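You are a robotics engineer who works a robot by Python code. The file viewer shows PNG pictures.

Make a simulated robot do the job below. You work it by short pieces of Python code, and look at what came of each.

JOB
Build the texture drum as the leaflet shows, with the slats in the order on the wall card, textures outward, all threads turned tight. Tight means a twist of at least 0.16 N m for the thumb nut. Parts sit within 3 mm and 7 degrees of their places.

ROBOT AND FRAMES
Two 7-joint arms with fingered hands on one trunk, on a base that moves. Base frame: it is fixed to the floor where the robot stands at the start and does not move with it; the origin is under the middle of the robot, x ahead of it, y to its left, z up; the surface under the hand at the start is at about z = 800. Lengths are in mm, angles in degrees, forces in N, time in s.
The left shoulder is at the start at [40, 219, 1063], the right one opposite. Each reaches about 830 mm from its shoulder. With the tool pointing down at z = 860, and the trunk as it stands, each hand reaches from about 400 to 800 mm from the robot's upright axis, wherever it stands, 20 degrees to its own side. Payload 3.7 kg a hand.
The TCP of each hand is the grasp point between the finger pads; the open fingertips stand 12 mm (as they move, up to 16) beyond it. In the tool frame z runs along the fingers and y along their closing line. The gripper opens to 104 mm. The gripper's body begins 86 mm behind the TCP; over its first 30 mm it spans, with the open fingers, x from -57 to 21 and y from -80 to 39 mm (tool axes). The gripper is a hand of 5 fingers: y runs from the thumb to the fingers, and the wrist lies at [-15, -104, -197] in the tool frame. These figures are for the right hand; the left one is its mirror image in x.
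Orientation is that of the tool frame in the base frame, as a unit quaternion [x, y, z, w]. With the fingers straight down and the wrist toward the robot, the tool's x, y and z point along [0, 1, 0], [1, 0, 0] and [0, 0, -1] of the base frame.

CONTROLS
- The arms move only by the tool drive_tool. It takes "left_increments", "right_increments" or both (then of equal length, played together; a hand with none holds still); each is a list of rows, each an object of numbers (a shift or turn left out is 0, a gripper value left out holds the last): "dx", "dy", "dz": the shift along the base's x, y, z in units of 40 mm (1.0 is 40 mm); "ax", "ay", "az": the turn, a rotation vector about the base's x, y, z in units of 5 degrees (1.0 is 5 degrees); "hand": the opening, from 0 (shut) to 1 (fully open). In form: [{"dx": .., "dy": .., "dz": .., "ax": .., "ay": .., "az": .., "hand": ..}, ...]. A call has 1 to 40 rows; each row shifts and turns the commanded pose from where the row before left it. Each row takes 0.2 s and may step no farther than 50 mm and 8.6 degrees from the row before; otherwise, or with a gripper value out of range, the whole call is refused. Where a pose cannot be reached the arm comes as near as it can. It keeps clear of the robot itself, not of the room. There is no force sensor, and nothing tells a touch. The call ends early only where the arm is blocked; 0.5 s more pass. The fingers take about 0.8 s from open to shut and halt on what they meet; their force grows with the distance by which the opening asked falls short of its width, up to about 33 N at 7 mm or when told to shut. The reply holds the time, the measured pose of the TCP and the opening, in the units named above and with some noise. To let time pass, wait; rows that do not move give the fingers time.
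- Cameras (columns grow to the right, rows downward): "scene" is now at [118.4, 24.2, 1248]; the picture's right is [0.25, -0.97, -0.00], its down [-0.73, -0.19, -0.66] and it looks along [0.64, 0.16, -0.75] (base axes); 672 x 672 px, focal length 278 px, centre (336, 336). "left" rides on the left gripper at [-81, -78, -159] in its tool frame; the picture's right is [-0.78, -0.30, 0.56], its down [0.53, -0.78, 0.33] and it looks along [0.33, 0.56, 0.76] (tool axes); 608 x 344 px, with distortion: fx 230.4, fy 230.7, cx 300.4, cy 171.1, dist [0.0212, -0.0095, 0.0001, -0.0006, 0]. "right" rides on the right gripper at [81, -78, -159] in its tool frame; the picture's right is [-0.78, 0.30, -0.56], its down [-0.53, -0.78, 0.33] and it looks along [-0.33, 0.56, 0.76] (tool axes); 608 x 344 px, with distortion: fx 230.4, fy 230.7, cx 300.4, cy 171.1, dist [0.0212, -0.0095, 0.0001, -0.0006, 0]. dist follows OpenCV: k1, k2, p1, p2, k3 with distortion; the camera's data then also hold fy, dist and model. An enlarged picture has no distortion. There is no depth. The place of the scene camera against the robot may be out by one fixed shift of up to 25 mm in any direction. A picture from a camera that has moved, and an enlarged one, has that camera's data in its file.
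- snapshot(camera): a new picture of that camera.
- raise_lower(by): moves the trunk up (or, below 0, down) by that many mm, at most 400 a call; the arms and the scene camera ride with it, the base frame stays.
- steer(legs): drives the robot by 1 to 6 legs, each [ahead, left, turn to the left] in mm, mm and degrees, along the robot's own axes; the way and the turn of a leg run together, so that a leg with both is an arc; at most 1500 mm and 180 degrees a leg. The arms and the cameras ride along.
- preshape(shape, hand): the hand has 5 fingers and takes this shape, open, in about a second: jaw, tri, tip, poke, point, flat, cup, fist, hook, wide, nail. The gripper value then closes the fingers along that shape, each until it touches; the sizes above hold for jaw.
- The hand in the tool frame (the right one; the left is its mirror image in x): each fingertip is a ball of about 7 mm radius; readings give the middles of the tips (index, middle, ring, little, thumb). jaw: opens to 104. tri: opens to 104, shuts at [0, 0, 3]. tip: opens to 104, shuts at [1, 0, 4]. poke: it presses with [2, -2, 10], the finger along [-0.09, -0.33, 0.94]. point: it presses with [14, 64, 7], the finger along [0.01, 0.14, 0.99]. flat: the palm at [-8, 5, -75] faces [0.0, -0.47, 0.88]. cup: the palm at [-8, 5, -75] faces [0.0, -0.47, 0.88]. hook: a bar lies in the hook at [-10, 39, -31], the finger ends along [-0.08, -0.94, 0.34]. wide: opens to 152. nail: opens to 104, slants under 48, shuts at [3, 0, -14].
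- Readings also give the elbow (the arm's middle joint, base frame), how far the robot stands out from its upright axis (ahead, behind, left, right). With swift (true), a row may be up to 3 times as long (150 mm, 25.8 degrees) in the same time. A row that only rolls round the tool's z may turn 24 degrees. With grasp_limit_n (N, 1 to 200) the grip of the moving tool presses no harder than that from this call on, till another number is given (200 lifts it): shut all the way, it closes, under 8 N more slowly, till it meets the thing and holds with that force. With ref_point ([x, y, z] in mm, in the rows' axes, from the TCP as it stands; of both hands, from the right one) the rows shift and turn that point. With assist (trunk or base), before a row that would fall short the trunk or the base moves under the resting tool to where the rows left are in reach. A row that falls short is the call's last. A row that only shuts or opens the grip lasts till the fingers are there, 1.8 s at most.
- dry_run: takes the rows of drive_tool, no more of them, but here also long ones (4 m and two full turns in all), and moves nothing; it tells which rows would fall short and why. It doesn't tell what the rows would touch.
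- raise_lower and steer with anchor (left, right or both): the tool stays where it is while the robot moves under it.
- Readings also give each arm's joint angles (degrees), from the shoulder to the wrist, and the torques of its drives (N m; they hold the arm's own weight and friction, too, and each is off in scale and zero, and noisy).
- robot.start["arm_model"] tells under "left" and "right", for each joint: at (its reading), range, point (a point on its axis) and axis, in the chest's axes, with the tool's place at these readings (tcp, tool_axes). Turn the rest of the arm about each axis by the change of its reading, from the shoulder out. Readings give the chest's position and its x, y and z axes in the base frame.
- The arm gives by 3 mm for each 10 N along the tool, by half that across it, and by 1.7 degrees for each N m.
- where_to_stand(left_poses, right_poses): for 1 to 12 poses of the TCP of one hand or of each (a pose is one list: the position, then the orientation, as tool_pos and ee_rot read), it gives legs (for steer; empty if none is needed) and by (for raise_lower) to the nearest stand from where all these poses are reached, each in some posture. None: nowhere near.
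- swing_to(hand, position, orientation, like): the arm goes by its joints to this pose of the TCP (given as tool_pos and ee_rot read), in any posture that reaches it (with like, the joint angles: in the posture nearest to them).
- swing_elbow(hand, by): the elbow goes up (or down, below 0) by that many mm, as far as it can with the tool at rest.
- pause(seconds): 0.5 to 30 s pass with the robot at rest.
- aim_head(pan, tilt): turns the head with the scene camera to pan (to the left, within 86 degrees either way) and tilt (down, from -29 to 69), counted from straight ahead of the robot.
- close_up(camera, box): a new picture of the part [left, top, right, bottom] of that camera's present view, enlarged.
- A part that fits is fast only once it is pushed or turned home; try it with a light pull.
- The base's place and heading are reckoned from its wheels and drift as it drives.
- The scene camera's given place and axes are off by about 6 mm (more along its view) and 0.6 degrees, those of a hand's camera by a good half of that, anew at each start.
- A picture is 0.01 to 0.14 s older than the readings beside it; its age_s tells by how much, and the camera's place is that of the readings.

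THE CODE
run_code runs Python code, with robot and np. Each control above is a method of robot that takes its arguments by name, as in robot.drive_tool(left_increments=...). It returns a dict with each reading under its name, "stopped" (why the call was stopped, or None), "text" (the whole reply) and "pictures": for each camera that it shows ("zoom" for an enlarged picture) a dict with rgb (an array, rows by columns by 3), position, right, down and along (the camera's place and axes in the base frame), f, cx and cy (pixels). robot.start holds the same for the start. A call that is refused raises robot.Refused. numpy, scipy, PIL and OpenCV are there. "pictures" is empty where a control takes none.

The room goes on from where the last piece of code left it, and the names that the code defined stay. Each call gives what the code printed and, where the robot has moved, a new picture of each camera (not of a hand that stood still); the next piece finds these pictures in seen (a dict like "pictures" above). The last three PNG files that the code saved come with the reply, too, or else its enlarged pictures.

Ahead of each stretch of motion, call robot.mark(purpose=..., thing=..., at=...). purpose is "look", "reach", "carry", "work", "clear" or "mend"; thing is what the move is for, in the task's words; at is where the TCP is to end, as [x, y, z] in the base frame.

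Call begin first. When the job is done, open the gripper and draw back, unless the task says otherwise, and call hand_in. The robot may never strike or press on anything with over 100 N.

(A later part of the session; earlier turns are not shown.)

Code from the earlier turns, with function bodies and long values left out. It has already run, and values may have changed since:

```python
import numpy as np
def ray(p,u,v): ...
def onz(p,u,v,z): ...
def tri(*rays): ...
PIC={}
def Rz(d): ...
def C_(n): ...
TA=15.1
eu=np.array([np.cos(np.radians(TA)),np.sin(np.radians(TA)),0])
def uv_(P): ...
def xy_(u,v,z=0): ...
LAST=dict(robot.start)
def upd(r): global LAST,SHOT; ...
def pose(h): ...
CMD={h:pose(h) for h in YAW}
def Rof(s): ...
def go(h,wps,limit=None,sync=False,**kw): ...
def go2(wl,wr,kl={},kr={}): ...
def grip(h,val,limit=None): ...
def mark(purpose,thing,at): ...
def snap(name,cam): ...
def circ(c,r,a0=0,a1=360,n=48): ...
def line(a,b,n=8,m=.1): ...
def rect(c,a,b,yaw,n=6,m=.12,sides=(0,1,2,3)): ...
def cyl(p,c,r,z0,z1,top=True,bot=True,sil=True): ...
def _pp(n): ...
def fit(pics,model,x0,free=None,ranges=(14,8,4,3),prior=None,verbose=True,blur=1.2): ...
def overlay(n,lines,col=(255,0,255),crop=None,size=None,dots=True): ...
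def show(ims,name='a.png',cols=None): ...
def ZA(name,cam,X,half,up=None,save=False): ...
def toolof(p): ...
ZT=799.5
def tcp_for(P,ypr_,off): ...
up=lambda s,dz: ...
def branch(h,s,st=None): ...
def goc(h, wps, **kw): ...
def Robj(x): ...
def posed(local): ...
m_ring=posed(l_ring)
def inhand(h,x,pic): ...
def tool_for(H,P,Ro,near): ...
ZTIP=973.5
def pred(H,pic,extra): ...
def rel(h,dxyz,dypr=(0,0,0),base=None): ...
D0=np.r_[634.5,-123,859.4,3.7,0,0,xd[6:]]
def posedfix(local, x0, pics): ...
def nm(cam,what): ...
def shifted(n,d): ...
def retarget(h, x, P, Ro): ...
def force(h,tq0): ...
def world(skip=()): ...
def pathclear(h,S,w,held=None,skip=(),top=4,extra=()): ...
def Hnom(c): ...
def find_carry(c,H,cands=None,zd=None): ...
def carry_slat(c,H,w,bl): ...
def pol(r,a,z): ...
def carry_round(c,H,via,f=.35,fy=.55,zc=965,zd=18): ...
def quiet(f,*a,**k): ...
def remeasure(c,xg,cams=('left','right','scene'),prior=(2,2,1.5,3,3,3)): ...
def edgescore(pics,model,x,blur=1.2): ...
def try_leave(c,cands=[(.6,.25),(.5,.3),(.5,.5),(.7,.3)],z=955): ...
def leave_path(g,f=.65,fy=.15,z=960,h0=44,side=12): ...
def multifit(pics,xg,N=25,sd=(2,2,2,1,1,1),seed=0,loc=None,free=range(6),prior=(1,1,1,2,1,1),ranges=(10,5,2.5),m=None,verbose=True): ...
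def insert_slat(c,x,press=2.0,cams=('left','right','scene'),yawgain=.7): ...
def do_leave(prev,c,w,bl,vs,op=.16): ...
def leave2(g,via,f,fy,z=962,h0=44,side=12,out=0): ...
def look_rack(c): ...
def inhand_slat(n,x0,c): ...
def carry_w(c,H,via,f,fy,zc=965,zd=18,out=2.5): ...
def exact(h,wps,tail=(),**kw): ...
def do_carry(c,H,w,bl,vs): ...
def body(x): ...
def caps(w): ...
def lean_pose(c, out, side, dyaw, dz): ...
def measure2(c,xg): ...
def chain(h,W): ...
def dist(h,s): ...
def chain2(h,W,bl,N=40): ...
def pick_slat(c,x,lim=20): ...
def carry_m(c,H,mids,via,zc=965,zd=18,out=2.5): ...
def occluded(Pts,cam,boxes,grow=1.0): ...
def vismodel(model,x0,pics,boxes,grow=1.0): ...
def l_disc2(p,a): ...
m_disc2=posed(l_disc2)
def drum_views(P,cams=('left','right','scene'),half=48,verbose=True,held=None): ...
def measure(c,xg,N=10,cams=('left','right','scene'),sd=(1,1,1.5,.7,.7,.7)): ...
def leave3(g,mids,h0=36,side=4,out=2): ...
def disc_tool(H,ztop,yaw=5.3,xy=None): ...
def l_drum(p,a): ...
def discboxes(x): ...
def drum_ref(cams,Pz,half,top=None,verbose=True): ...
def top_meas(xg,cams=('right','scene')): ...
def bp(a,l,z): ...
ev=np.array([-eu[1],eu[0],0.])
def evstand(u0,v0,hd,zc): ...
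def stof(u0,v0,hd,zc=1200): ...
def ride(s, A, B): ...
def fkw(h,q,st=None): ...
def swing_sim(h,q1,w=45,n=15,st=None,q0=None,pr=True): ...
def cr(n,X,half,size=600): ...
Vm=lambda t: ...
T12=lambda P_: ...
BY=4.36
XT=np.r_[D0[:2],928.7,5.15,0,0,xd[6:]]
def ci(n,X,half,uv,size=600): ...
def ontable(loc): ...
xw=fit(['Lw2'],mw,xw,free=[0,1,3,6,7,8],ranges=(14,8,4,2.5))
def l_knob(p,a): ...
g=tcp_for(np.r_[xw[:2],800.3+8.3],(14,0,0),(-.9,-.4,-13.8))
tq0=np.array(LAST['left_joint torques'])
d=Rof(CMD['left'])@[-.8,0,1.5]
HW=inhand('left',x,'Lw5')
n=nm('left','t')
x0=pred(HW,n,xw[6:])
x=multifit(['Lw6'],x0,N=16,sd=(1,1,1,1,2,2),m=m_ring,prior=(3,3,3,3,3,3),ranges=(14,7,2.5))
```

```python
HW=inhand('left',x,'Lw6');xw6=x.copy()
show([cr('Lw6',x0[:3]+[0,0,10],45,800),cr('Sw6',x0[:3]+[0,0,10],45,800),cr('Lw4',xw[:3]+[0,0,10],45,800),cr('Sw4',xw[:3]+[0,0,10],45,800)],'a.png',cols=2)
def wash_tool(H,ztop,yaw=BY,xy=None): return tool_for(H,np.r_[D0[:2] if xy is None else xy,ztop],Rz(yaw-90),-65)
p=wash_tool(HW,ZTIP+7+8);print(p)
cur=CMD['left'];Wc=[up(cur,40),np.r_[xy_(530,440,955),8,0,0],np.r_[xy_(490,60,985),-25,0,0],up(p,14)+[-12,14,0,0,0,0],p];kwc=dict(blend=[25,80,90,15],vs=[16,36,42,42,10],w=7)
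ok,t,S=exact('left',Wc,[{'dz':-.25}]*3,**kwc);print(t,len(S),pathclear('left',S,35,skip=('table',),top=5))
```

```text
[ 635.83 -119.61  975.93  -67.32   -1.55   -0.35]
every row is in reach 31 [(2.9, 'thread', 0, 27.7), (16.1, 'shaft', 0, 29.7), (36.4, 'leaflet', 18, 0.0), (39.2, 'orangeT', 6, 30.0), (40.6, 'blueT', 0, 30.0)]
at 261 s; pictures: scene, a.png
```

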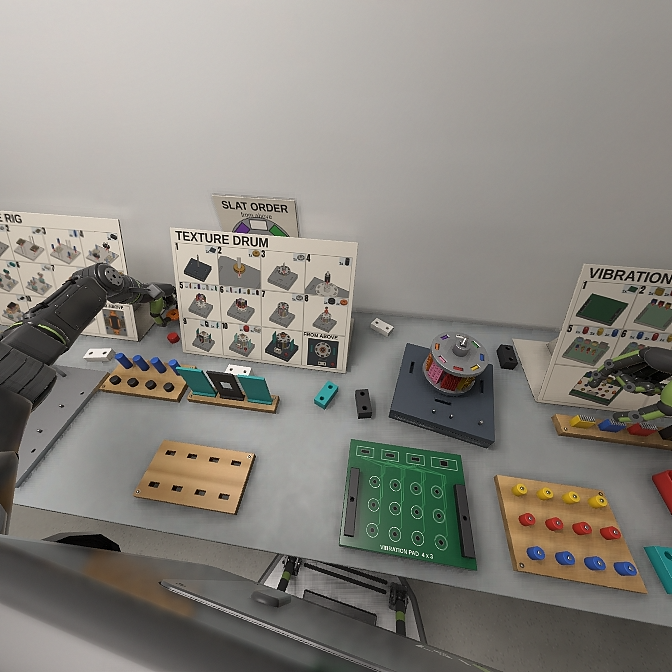

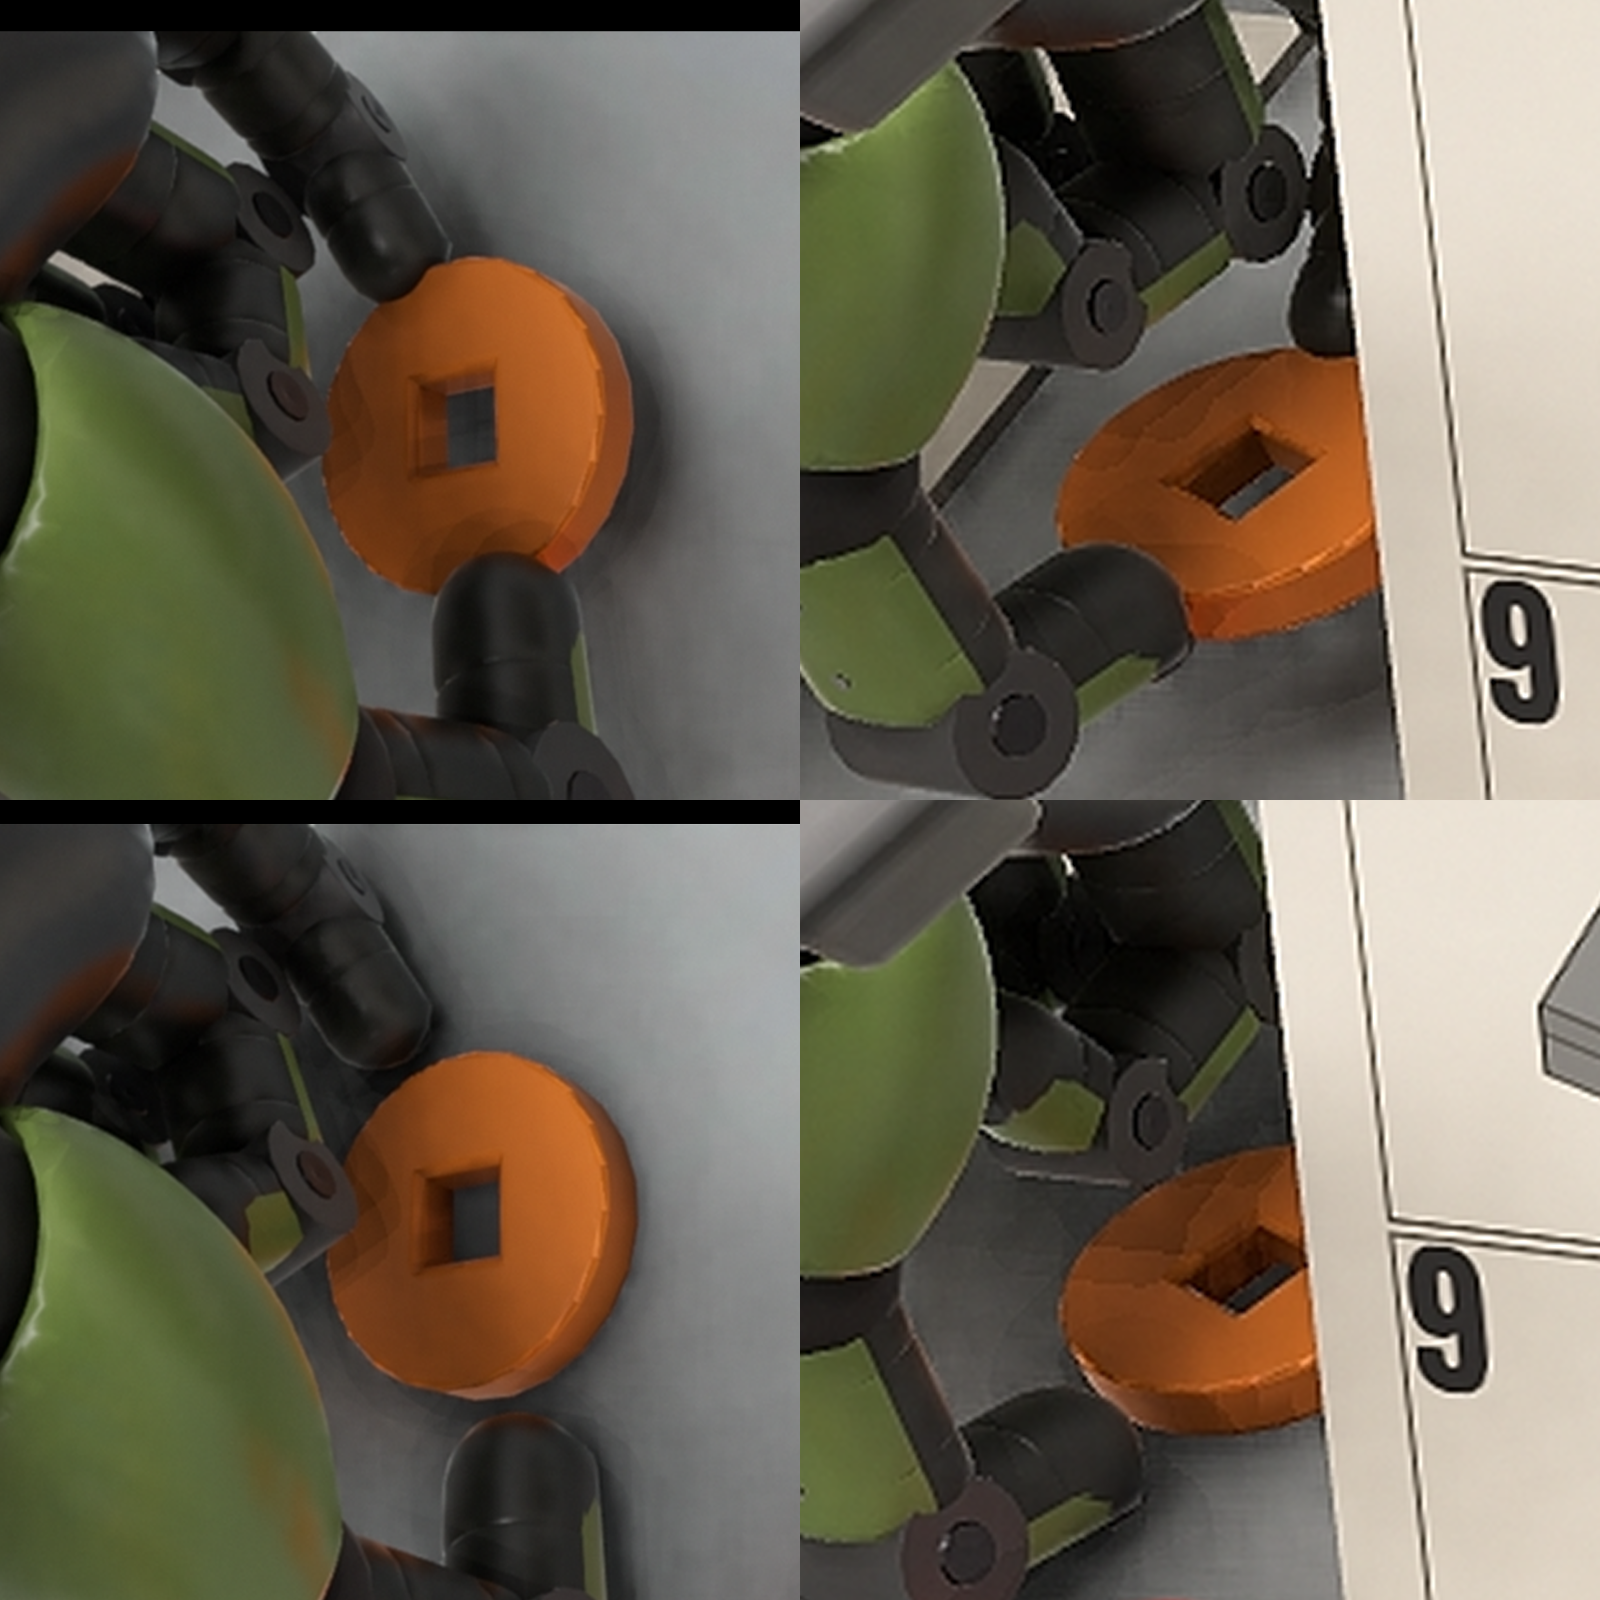

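```python
def tri_tool(h,nl,ns,X,half,size,ul,us):
    Pq=tri(ray(C_(nl),*ci(nl,X,half,ul,size)),ray(C_(ns),*ci(ns,X,half,us,size)));t,R=toolof(PIC[nl]);return R.T@(Pq[0]-t),Pq[1]
X6=x0[:3]+[0,0,10];X4=xw[:3]+[0,0,10]
print('DIP shut',tri_tool('left','Lw6','Sw6',X6,45,800,(288,395),(305,305)))
print('PIP shut',tri_tool('left','Lw6','Sw6',X6,45,800,(272,218),(466,192)))
print('hole corner',tri_tool('left','Lw6','Sw6',X6,45,800,(407,480),(360,483)))
print('DIP open',tri_tool('left','Lw4','Sw4',X4,45,800,(316,376),(348,322)))
```

```text
DIP shut (array([  3.5 ,  -1.09, -37.24]), [0.024981520963893285, 0.024981520963981024])
PIP shut (array([  5.9 ,  28.1 , -27.92]), [0.1098078543355372, 0.10980785433544395])
hole corner (array([  8.39,  -3.19, -10.97]), [0.15196668056917298, 0.15196668056928458])
DIP open (array([  4.28,   3.97, -29.79]), [0.06608017266562369, 0.0660801726654194])
at 261 s; pictures: none, as the robot has not moved
```

```python
p=wash_tool(HW,ZTIP+7+8);p[4:]*=.5;Wc[-1]=p;Wc[-2]=up(p,14)+[-12,14,0,0,0,0]
go('left',Wc,**kwc);print(LAST['left_fingertips'])
n=nm('left','t');snap(n,'left');x0=pred(HW,n,xw[6:]);print(x0[:6])
def top_ref(cams,Pz,half,verbose=True,boxes=()):
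    # cameras shifted so that the seated top disc stands at XT
    V={};B=[([*D0[:2],940],[25,25,22],0),([*D0[:2],940],[25,25,22],45)]+list(boxes)
    for cam in cams:
        nd=nm(cam,'tref');ZA(nd,cam,XT[:3],68);m=vismodel(m_disc2,XT,[nd],B,1.)
        d=multifit([nd],XT,N=8 if cam=='left' else 5,sd=(2,2,1,.3,0,0),free=[0,1,2,3],m=m,prior=(1.5,1.5,1,.3,1,1),ranges=(14,7,2.5),verbose=False)
        sh=d[:3]-XT[:3];n=nm(cam,'obj');ZA(n,cam,Pz,half)
        V[cam]=shifted(n,sh);V[cam+'_d']=shifted(nd,sh);V[cam+'_m']=[L-sh for L in m(d,_pp(nd))];V[cam+'_sh']=sh
        if verbose:print(cam,'ref',sh,round(d[3],2),'score',round(edgescore([nd],m,d),2))
    return V
def wash_meas(xg,cams=('left','right','scene'),sd=(1.5,1.5,1.5,1.5,2,2)):
    V=top_ref(cams,xg[:3]-[0,0,8],36);pics=[V[k] for k in cams]
    x=multifit(pics,xg,N=20,sd=sd,m=m_ring,prior=(3,3,3,3,3,3),ranges=(16,8,2.5))
    b=x[:3]+Robj(x)@[0,0,-7];print('underside centre - shaft',b[:2]-D0[:2],'z',round(b[2],1),'yaw',round(x[3]%90,2),'tilt',x[4:6])
    tipc=[circ(np.r_[D0[:2],ZTIP],3.1,n=16)]
    show([overlay(V[k],m_ring(x,_pp(V[k]))+tipc,crop=70,size=640) for k in cams],'a.png');return V,x
V,x=wash_meas(x0)
```

```text
left true [ 635.2  -122.36  975.08  -67.34   -0.82   -0.01] err [-0.63 -2.76 -0.85 -0.02 -0.05  0.17] w 33.7 q [ 71.   1. -64.  70.  72. -71. -17.] elb [ 410.  187. 1106.] t 269.2
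[[-1.5, 23.7, -14.1], [9.0, -2.9, -57.5], [24.3, -5.5, -64.2], [37.0, -6.1, -69.9], [-1.0, -26.1, -14.4]]
[ 633.84 -122.24  987.64  -85.67   -0.54   -0.59]
left ref [ 0.83 -0.28  2.3 ] 5.13 score 0.85
right ref [-0.38  0.86  1.14] 5.34 score 1.13
scene ref [-0.15 -0.08  0.96] 5.18 score 0.94
0.927 [ 632.35 -121.37  984.38  -90.9    -4.19   -3.01]
0.919 [ 632.15 -121.31  984.41  -84.48   -4.11   -2.88]
0.912 [ 632.13 -121.22  984.47  -86.16   -3.8    -2.6 ]
underside centre - shaft [-1.88 -2.29] z 977.4 yaw 89.1 tilt [-4.19 -3.01]
at 269 s; pictures: scene, left, a.png
```

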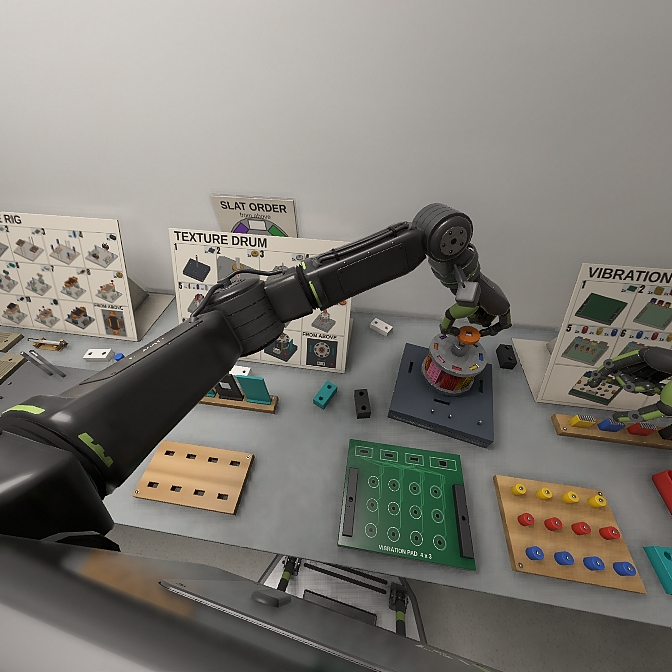

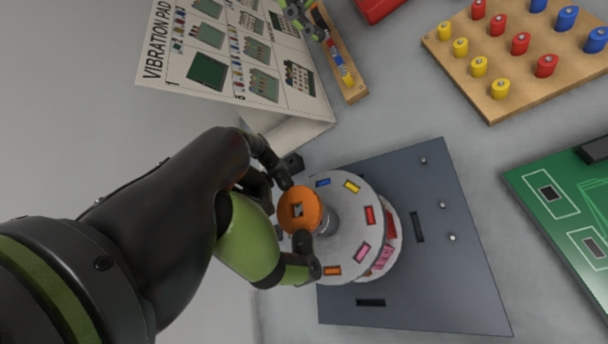

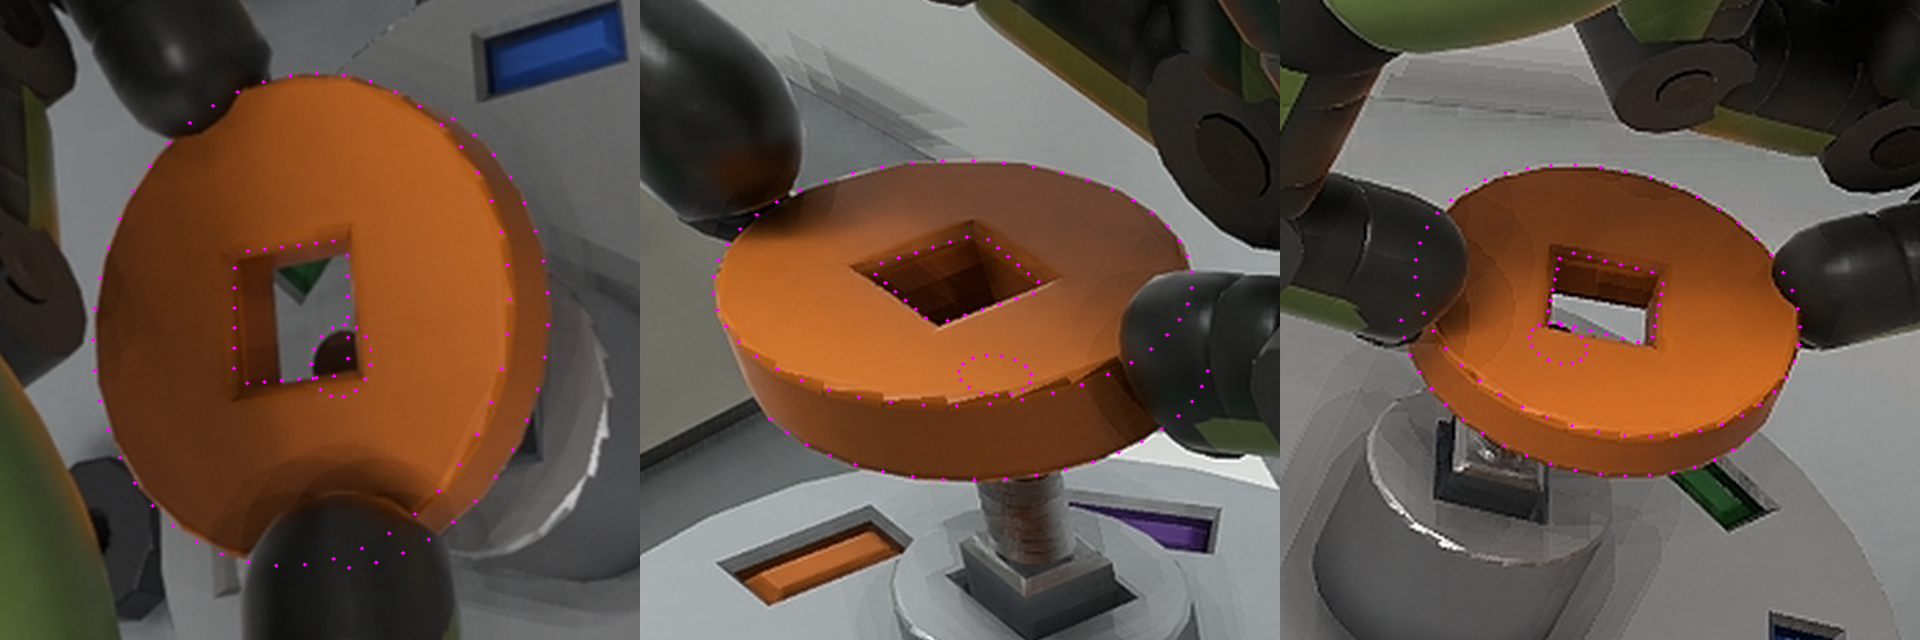

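```python
def l_ring2(p,a):
    o=p['position'];L=[circ([0,0,-.3],a[0],n=56)]+cyl(p,(0,0),a[0],-a[1],0,top=False,sil=False)+rect([0,0,0],12.9,12.9,0,n=10)
    far=[i for i,nrm in enumerate([(0,1),(-1,0),(0,-1),(1,0)]) if o[0]*nrm[0]+o[1]*nrm[1]<0]
    return L+rect([0,0,-1.1],10.7,10.7,0,n=10,sides=far)
pics=[V[k] for k in('left','right','scene')];m=posedfix(l_ring2,x,pics);xg=x.copy();xg[3]=-85
x=multifit(pics,xg,N=24,sd=(.4,.4,.4,4,.7,.7),m=m,prior=(3,3,3,5,3,3),ranges=(10,5,2.5))
b=x[:3]+Robj(x)@[0,0,-7];print('underside centre - shaft',b[:2]-D0[:2],'z',round(b[2],1),'yaw',round(x[3]%90,2),'tilt',x[4:6])
show([overlay(V[k],m(x,_pp(V[k])),crop=70,size=640) for k in('left','right','scene')],'a.png')
```

```text
0.874 [ 632.22 -121.29  984.76  -86.97   -5.17   -3.1 ]
0.869 [ 632.29 -121.34  984.72  -86.81   -4.72   -2.64]
0.868 [ 632.38 -121.39  984.64  -86.09   -4.39   -2.68]
underside centre - shaft [-2.   -2.32] z 977.8 yaw 3.03 tilt [-5.17 -3.1 ]
at 269 s; pictures: a.png
```

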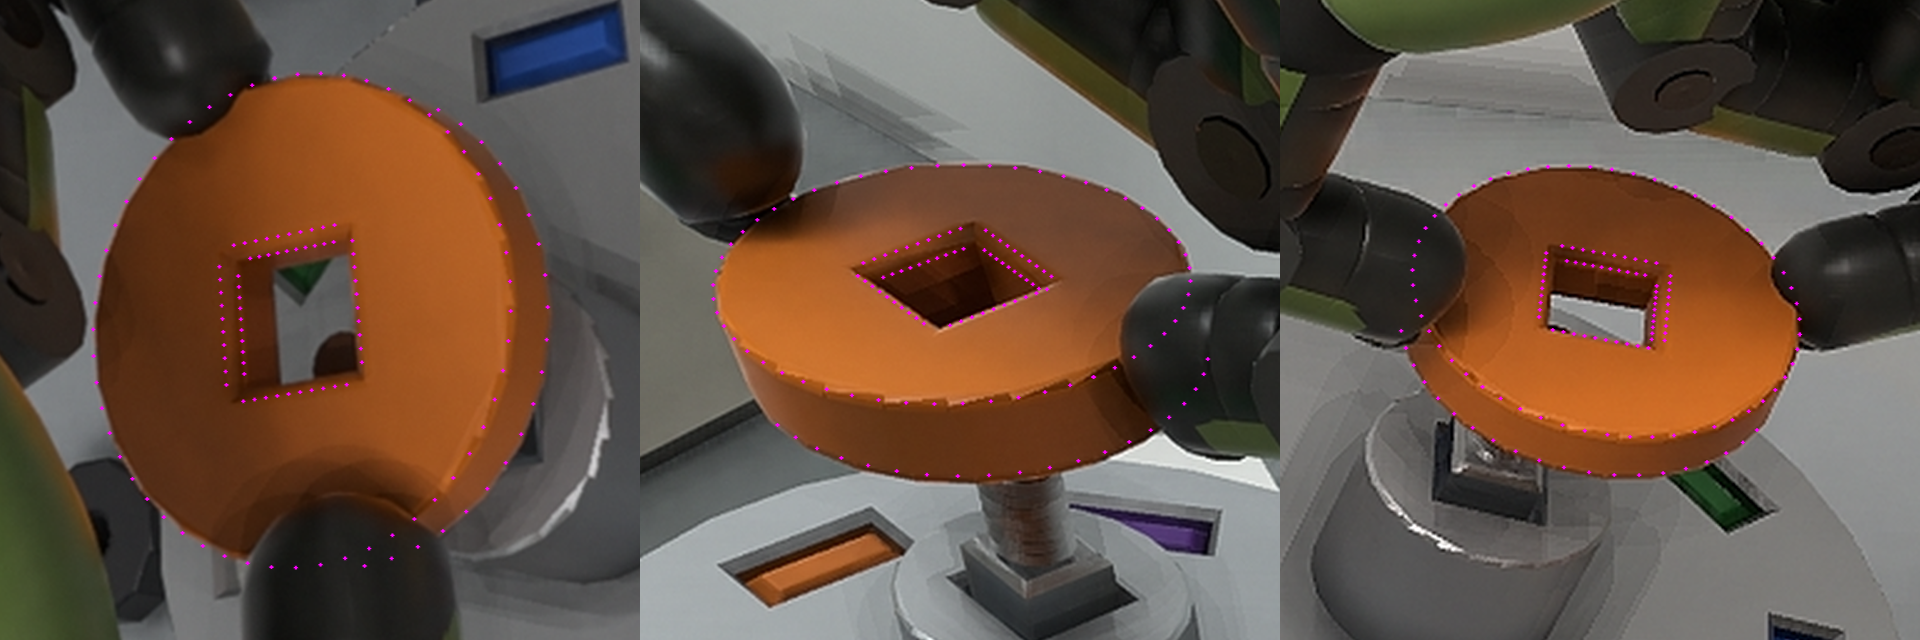

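```python
xm=x.copy();xm[3]=-86.6;xm[4:6]=[-4.3,-2.7]
s=retarget('left',xm,np.r_[D0[:2],951.3+7],Rz(4.6-90));print(s,CMD['left'])
W=[up(s,25.5),up(s,20),up(s,7),s];kw=dict(v=7,vs=[3,4,6,3],blend=1,w=4)
ok,t,S=exact('left',W,**kw);print(t);tq0=np.array(LAST['left_joint torques'])
if ok:
    mark('work','orange washer',s);go('left',W,**kw);print('F',force('left',tq0),LAST['left_fingertips'])
    def wash_meas(xg,cams=('left','right','scene'),sd=(1,1,1.5,3,2,2)):
        V=top_ref(cams,xg[:3]-[0,0,0],36,boxes=[(xg[:3]-[0,0,3],[38,38,7],0),(xg[:3]-[0,0,3],[38,38,7],45)]);pics=[V[k] for k in cams];m=posedfix(l_ring2,xg,pics)
        x=multifit(pics,xg,N=20,sd=sd,m=m,prior=(3,3,3,4,3,3),ranges=(16,8,2.5))
        b=x[:3]+Robj(x)@[0,0,-7];print('underside centre - shaft',b[:2]-D0[:2],'z',round(b[2],1),'yaw',round(x[3]%90,2),'tilt',x[4:6])
        show([overlay(V[k],m(x,_pp(V[k])),crop=110,size=640) for k in cams],'a.png');return V,x
    V,x=wash_meas(np.r_[D0[:2],958.3,-85.4,0,0,xw[6:]])
```

```text
[ 637.74 -117.19  949.46  -66.16   -5.78   -1.01] [ 635.83 -119.61  975.93  -67.32   -0.78   -0.17]
every row is in reach
left true [ 636.94 -119.    948.5   -66.23   -5.8    -1.23] err [-0.8  -1.81 -0.96 -0.07 -0.02 -0.22] w 33.7 q [ 71.  -1. -65.  64.  72. -73. -18.] elb [ 414.  176. 1101.] t 271.6
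F [ 0.09 -1.2   0.4 ] [[-1.5, 23.7, -14.1], [9.0, -2.9, -57.5], [24.3, -5.5, -64.2], [37.0, -6.1, -69.9], [-1.0, -26.1, -14.4]]
left ref [ 1.42 -0.36  1.11] 5.03 score 0.89
right ref [-0.65  0.53  1.66] 5.16 score 1.06
scene ref [-0.63  0.15  1.32] 5.23 score 0.91
0.941 [ 634.45 -118.83  959.18  -85.58   -1.71    0.63]
0.941 [ 634.55 -118.87  959.05  -85.74   -1.45    0.75]
0.938 [ 634.46 -118.84  959.19  -85.53   -1.53    0.66]
underside centre - shaft [-0.22  0.56] z 952.2 yaw 4.42 tilt [-1.71  0.63]
at 272 s; pictures: scene, left, a.png
```

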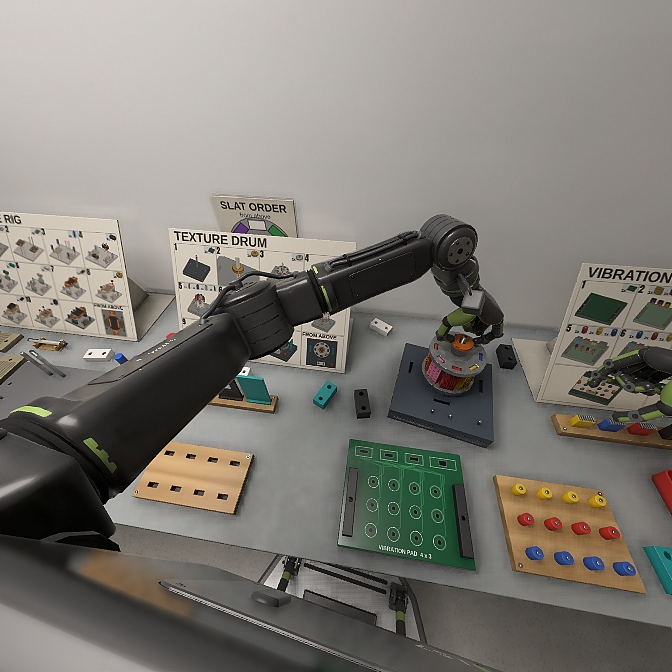

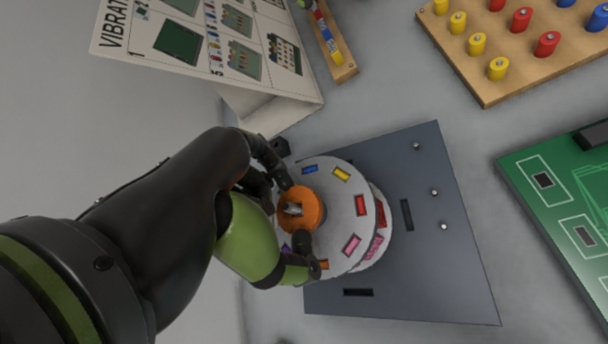

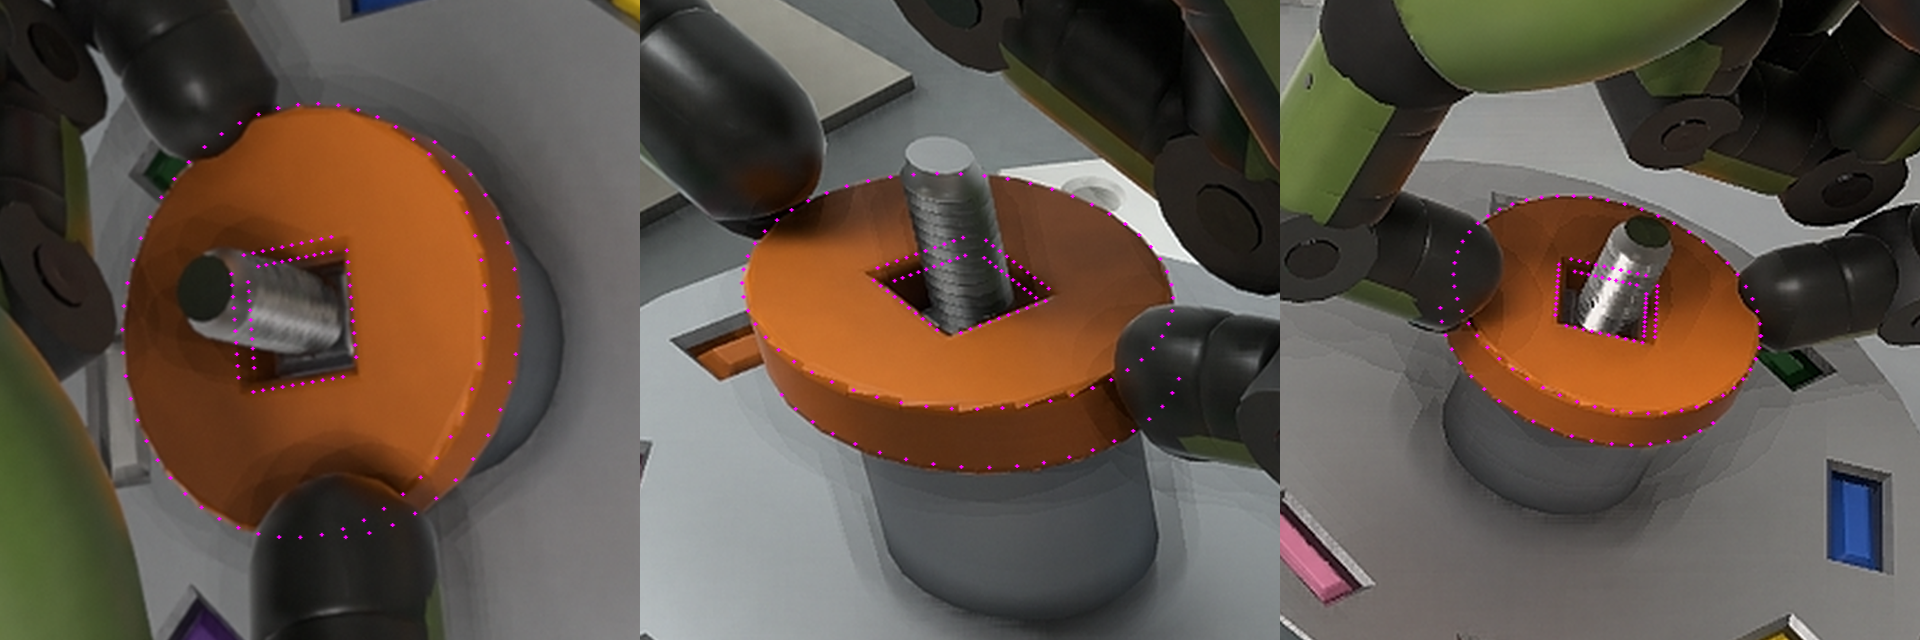

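```python
go('left',[rel('left',[0,-.4,-2.0])],v=3);print('F',force('left',tq0))
mark('clear','orange washer',rel('left',[0,0,45]));grip('left',.46)
NUT=T12([795,-135.7,814]);ZA('Rn2','right',NUT-[0,0,6],25);show([cr('Rn2',NUT-[0,0,6],25)],'b.png')
_world0=world
def world(skip=()):
    B=_world0(());sh=np.array([0,3.,0])
    for k in list(B):
        if k.startswith(('leaflet','wall','table','teal','window')):B[k]=(np.array(B[k][0])+sh,)+tuple(B[k][1:])
    B['leaflet']=(B['leaflet'][0]+eu*6+ev*4,)+tuple(B['leaflet'][1:])
    for i,a_ in enumerate((0,45)):
        B[f'top{i}']=([*D0[:2],924],[100,100,9.3],BY+a_);B[f'wash{i}']=([*D0[:2],953.8],[37,37,7],BY+a_);B[f'hub{i}']=([*D0[:2],940],[25,25,21],BY+a_)
    B.update(EXTRA)
    return {k:v for k,v in B.items() if not any(k.startswith(s) for s in skip)}
EXTRA={}
ns=nm('scene','full');snap(ns,'scene');bk=onz(C_(ns),507,353,820);print('black block',bk,uv_(onz(C_(ns),541,402,ZT)),uv_(onz(C_(ns),582,266,1066)));EXTRA['bblock']=(np.r_[bk[:2],810],[60,32,22],TA)
for yw in(10,25,40,55,70):
    g=np.r_[NUT[:2],813,yw,0,0];print(yw,branch('right',g),pathclear('right',np.array([g,up(g,40)]),42,skip=('table',),top=4))
```

```text
left true [ 638.08 -117.81  948.48  -66.14   -5.85   -1.21] err [ 0.34 -0.22  1.02  0.02 -0.06 -0.2 ] w 34.1 q [ 71.  -1. -65.  64.  72. -73. -18.] elb [ 414.  171. 1105.] t 272.1
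F [-1.18  1.21  2.92]
left true [ 636.54 -117.96  947.08  -66.16   -5.8    -1.32] err [-1.2  -0.37 -0.38  0.01 -0.02 -0.31] w 48.7 q [ 70.  -1. -65.  64.  71. -72. -18.] elb [ 413.  169. 1101.] t 273.4
[[-0.9, 31.0, -13.7], [8.6, -3.3, -47.7], [24.9, -7.0, -56.0], [36.8, -8.2, -63.2], [-1.4, -31.9, -14.1]]
black block [ 781.29 -251.87  820.  ] [ 572.08 -500.3   799.5 ] [ 704.34 -475.52 1066.  ]
10 d 559 m 42 [  77   22 -105   55 -121   39 -125] | m 45 [ 70  22 -89  55  50 -45  48] [(12.5, 'wash0', 17, 0.0), (15.3, 'top0', 16, 0.0), (17.7, 'wash1', 17, 0.0), (18.3, 'wall', 2, 0.0)]
25 d 565 m 20 [  84   20 -125   52  -89   23 -152] | m 47 [ 69  24 -87  52  65 -38  22] [(18.4, 'wash1', 18, 0.0), (19.3, 'wall', 2, 0.0), (20.3, 'wash0', 18, 0.0), (22.0, 'top1', 18, 0.0)]
40 d 579 m 20 [  50    8  -19   45 -144   59  152] | m 43 [  75   22 -101   45  100  -32  -13] [(5.3, 'wash1', 18, 0.0), (11.7, 'wash0', 18, 0.0), (16.0, 'hub1', 18, 0.0), (20.2, 'hub0', 18, 0.0)]
55 d 599 m 29 [  61   14  -46   31 -108   54  133] | m 29 [ 61  14 -46  31  72 -54 -47] [(13.6, 'wash0', 18, 0.0), (14.2, 'wall', 15, 0.0), (18.4, 'leaflet2', 17, 0.0), (19.2, 'wash1', 18, 0.0)]
70 d 622 none | none [(-0.8, 'leaflet2', 17, 0.0), (9.2, 'wall', 15, 0.0), (23.1, 'top0', 18, 0.0), (31.7, 'top1', 18, 0.0)]
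at 273 s; pictures: scene, left, b.png
```

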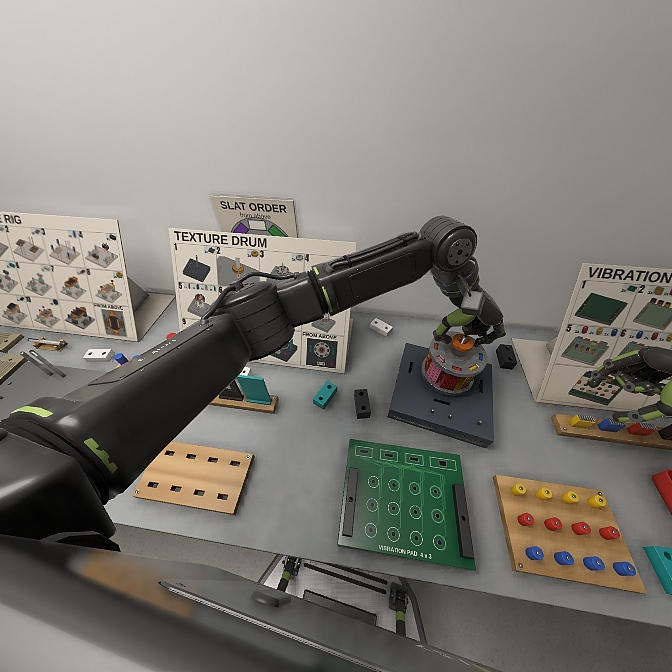

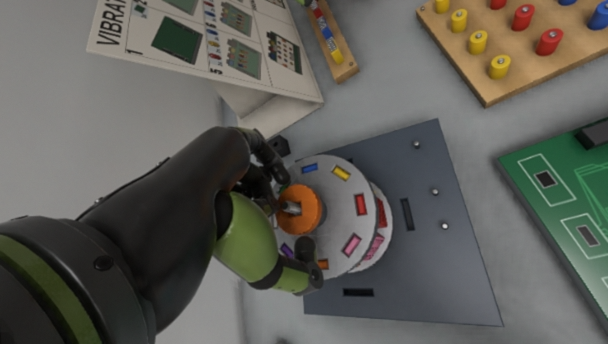

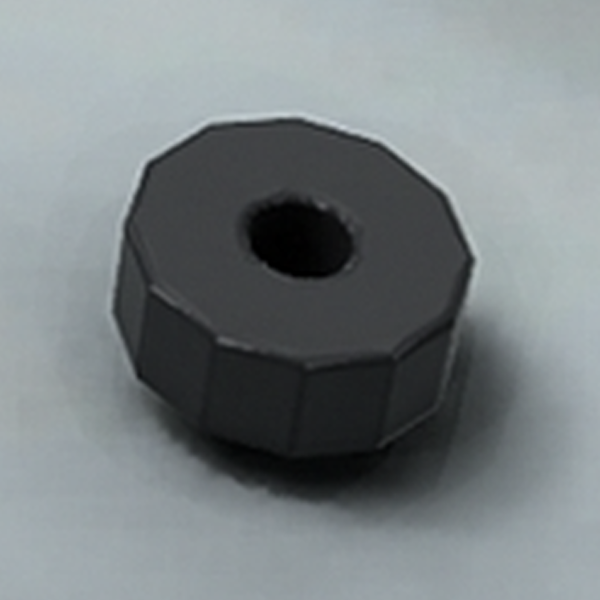

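```python
def l_nut(p,a):
    # origin: top centre; a: corner radius, head height, hole radius; flats' normals at multiples of 30 degrees
    o=p['position'];L=[circ([0,0,0],a[2],n=24)];Cn=[a[0]*np.array([np.cos(t),np.sin(t),0]) for t in np.radians(15+30*np.arange(13))];vis=[]
    for i in range(12):
        nr=Cn[i]+Cn[i+1];nr/=np.linalg.norm(nr);v=(o-Cn[i])@nr>0.12*np.linalg.norm(o);vis.append(v)
        L.append(line(Cn[i],Cn[i+1],5,.15))
        if v:L.append(line(Cn[i]-[0,0,a[1]],Cn[i+1]-[0,0,a[1]],5,.15))
    for i in range(12):
        if vis[i] and vis[i-1]:L.append(line(Cn[i],Cn[i]-[0,0,a[1]],5,.15))
    return L
Xn=NUT-[0,0,6];cs=[(209,121),(296,118),(376,133),(441,186),(474,258),(456,318),(392,360),(303,363),(215,338),(150,284),(126,226),(147,160)]
q=np.array([onz(C_('Rn2'),*ci('Rn2',Xn,25,u),814) for u in cs]);cn=q.mean(0);d=q-cn;an=np.degrees(np.angle(np.mean(np.exp(12j*np.arctan2(d[:,1],d[:,0])))))/12-15
print(cn,an%30,np.linalg.norm(d,axis=1).mean())
xn=np.r_[cn,an%30,0,0,14.5,10,4.3];pics=['Rn2','Snut1']
xn=fit(pics,posedfix(l_nut,xn,pics),xn,free=[0,1,2,3,6,7,8],ranges=(10,6,3))
show([overlay(k,posed(l_nut)(xn,C_(k)),crop=40) for k in pics],'a.png')
```

```text
[ 795.36 -130.65  814.  ] 3.912404508522009 14.43998395302195
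fit [ 791.34 -134.18  818.61    1.95    0.      0.     14.26    9.99    4.22] n 249 med 0.65 in 0.8
at 273 s; pictures: a.png
```

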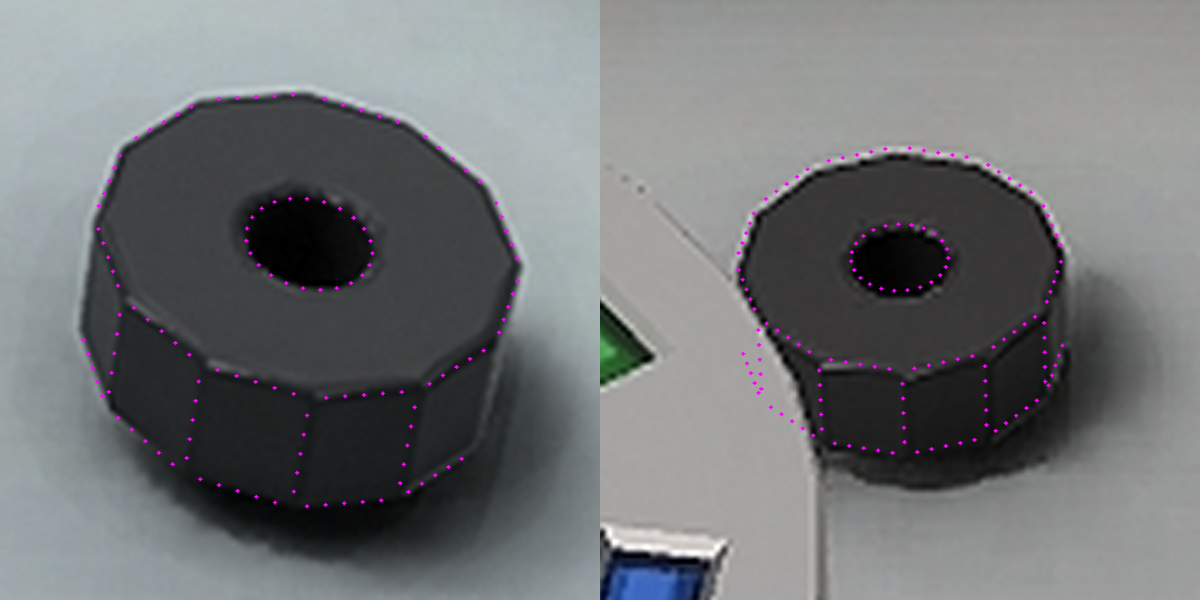

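```python
def camview(h,s,X):
    R=Rof(s);sg=-1 if h=='left' else 1;o=s[:3]+R@[81*sg,-78,-159]
    rt=R@[-.78,.30*sg,-.56*sg];dn=R@[-.53*sg,-.78,.33];al=R@[-.33*sg,.56,.76];d=np.array(X)-o
    return np.round([300+230*d@rt/(d@al),171+230*d@dn/(d@al),np.linalg.norm(d)])
for Lp in([585,100,975,-20,0,-22],[560,110,960,-15,0,-25],[560,110,940,-10,0,-30]):
    Lp=np.array(Lp,float);print(Lp,camview('left',Lp,np.r_[D0[:2],975]),camview('left',Lp,np.r_[D0[:2],1010]),camview('left',Lp,xn[:3]),pathclear('left',np.array([Lp,Lp]),48,skip=('table',),top=2))
Lp=np.array([560,110,955,-14,0,-28.]);cur=CMD['left']
Wl=[np.r_[cur[:2],1000,cur[3],0,-3],np.r_[605,-20,1000,-45,0,-15],Lp];kl=dict(blend=[22,60],vs=[16,36,36],w=7)
gN=np.r_[793,-132.5,816,28,0,0];Wr=[np.r_[730,-215,965,28,0,8],np.r_[785,-140,925,28,0,0],up(gN,40)];kr=dict(blend=[60,40],vs=[36,30,16],w=7,hand=.42)
for h,W,k in(('left',Wl,kl),('right',Wr,kr)):
    ok,t,S=exact(h,W,[{'dz':-.25}]*4,**k);print(h,t,len(S),pathclear(h,S[2:],50,skip=('table',),top=4))
```

```text
[585. 100. 975. -20.   0. -22.] [428.  54. 319.] [437.  21. 301.] [347.  95. 503.] [(42.3, 'leaflet', 13, 0.0), (137.1, 'top1', 0, 0.0)]
[560. 110. 960. -15.   0. -25.] [436.  41. 330.] [446.   6. 314.] [352.  86. 514.] [(54.0, 'leaflet', 11, 0.0), (125.0, 'tealR', 4, 0.0)]
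[560. 110. 940. -10.   0. -30.] [458.  44. 327.] [475.   7. 313.] [362.  87. 505.] [(43.4, 'leaflet', 11, 0.0), (115.7, 'tealR', 5, 0.0)]
left every row is in reach 15 [(9.9, 'wash0', 0, 0.0), (10.8, 'wash1', 0, 0.0), (15.8, 'thread', 0, 2.8), (18.9, 'hub0', 0, 0.0)]
right every row is in reach 15 [(19.9, 'wall', 2, 12.0), (32.8, 'leaflet2', 13, 3.5), (41.0, 'top0', 3, 5.7), (44.0, 'thread', 18, 12.0)]
at 273 s; pictures: scene
```

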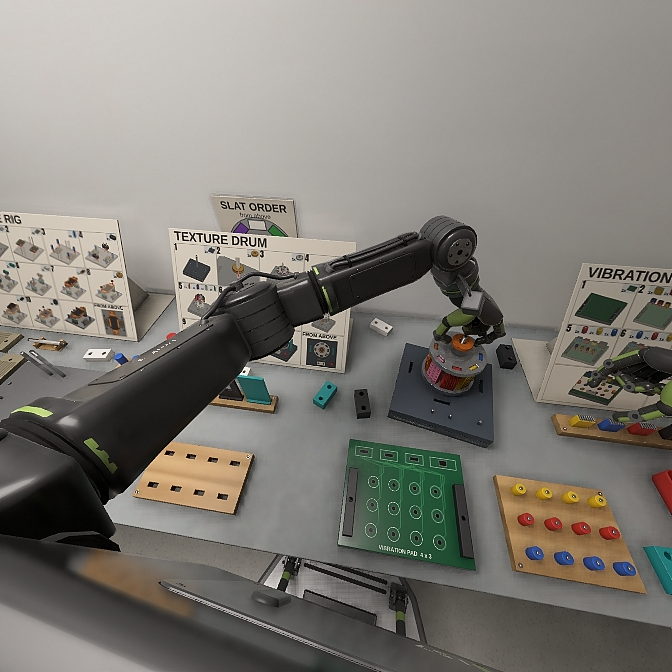

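```python
Lp=np.array([565,105,965,-18,0,-25.]);Wl[-1]=Lp
mark('reach','thumb nut',gN)
upd(robot.preshape(shape='tri',hand='right'));CMD['right']=pose('right')
go2(Wl,Wr,kl,kr);print(LAST['right_fingertips'])
ZA('Rn3','right',xn[:3]-[0,0,6],28);ZA('Ln3','left',xn[:3]-[0,0,6],28)
show([cr('Rn3',xn[:3]-[0,0,6],28),cr('Ln3',xn[:3]-[0,0,6],28)],'b.png')
V,x=wash_meas(np.r_[D0[:2],957.3,-85.4,0,0,xw[6:]],cams=('left','scene'))
```

```text
left true [564.35 103.34 963.69 -17.92  -0.33 -25.06] err [-0.65 -1.66 -1.31  0.08 -0.33 -0.06] w 48.7 q [ 48.  44. -46. 108.  72. -66.  29.] elb [ 261.  387. 1054.] t 278.4
right true [ 791.37 -128.82  858.55   28.12   -0.01   -0.04] err [-1.63  3.68  2.55  0.12 -0.01 -0.04] w 45.1 q [ 52.  18. -38.  61.  39. -62.   3.] elb [ 443. -329. 1025.] t 278.4
[[8.4, 29.6, 3.8], [-8.2, 28.7, 3.1], [-25.3, -6.9, -55.5], [-35.1, -7.6, -62.4], [0.4, -30.0, 3.2]]
left ref [ 1.56 -0.5  -0.13] 5.12 score 1.02
scene ref [-0.23 -0.01  0.91] 5.11 score 0.97
1.046 [ 635.31 -119.11  958.34  -84.92   -0.42    0.15]
1.046 [ 635.33 -119.11  958.37  -84.97   -0.27    0.35]
1.043 [ 635.28 -119.09  958.43  -85.17   -0.16    0.26]
underside centre - shaft [0.7  0.44] z 951.3 yaw 5.08 tilt [-0.42  0.15]
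at 278 s; pictures: scene, right, left, b.png, a.png
```

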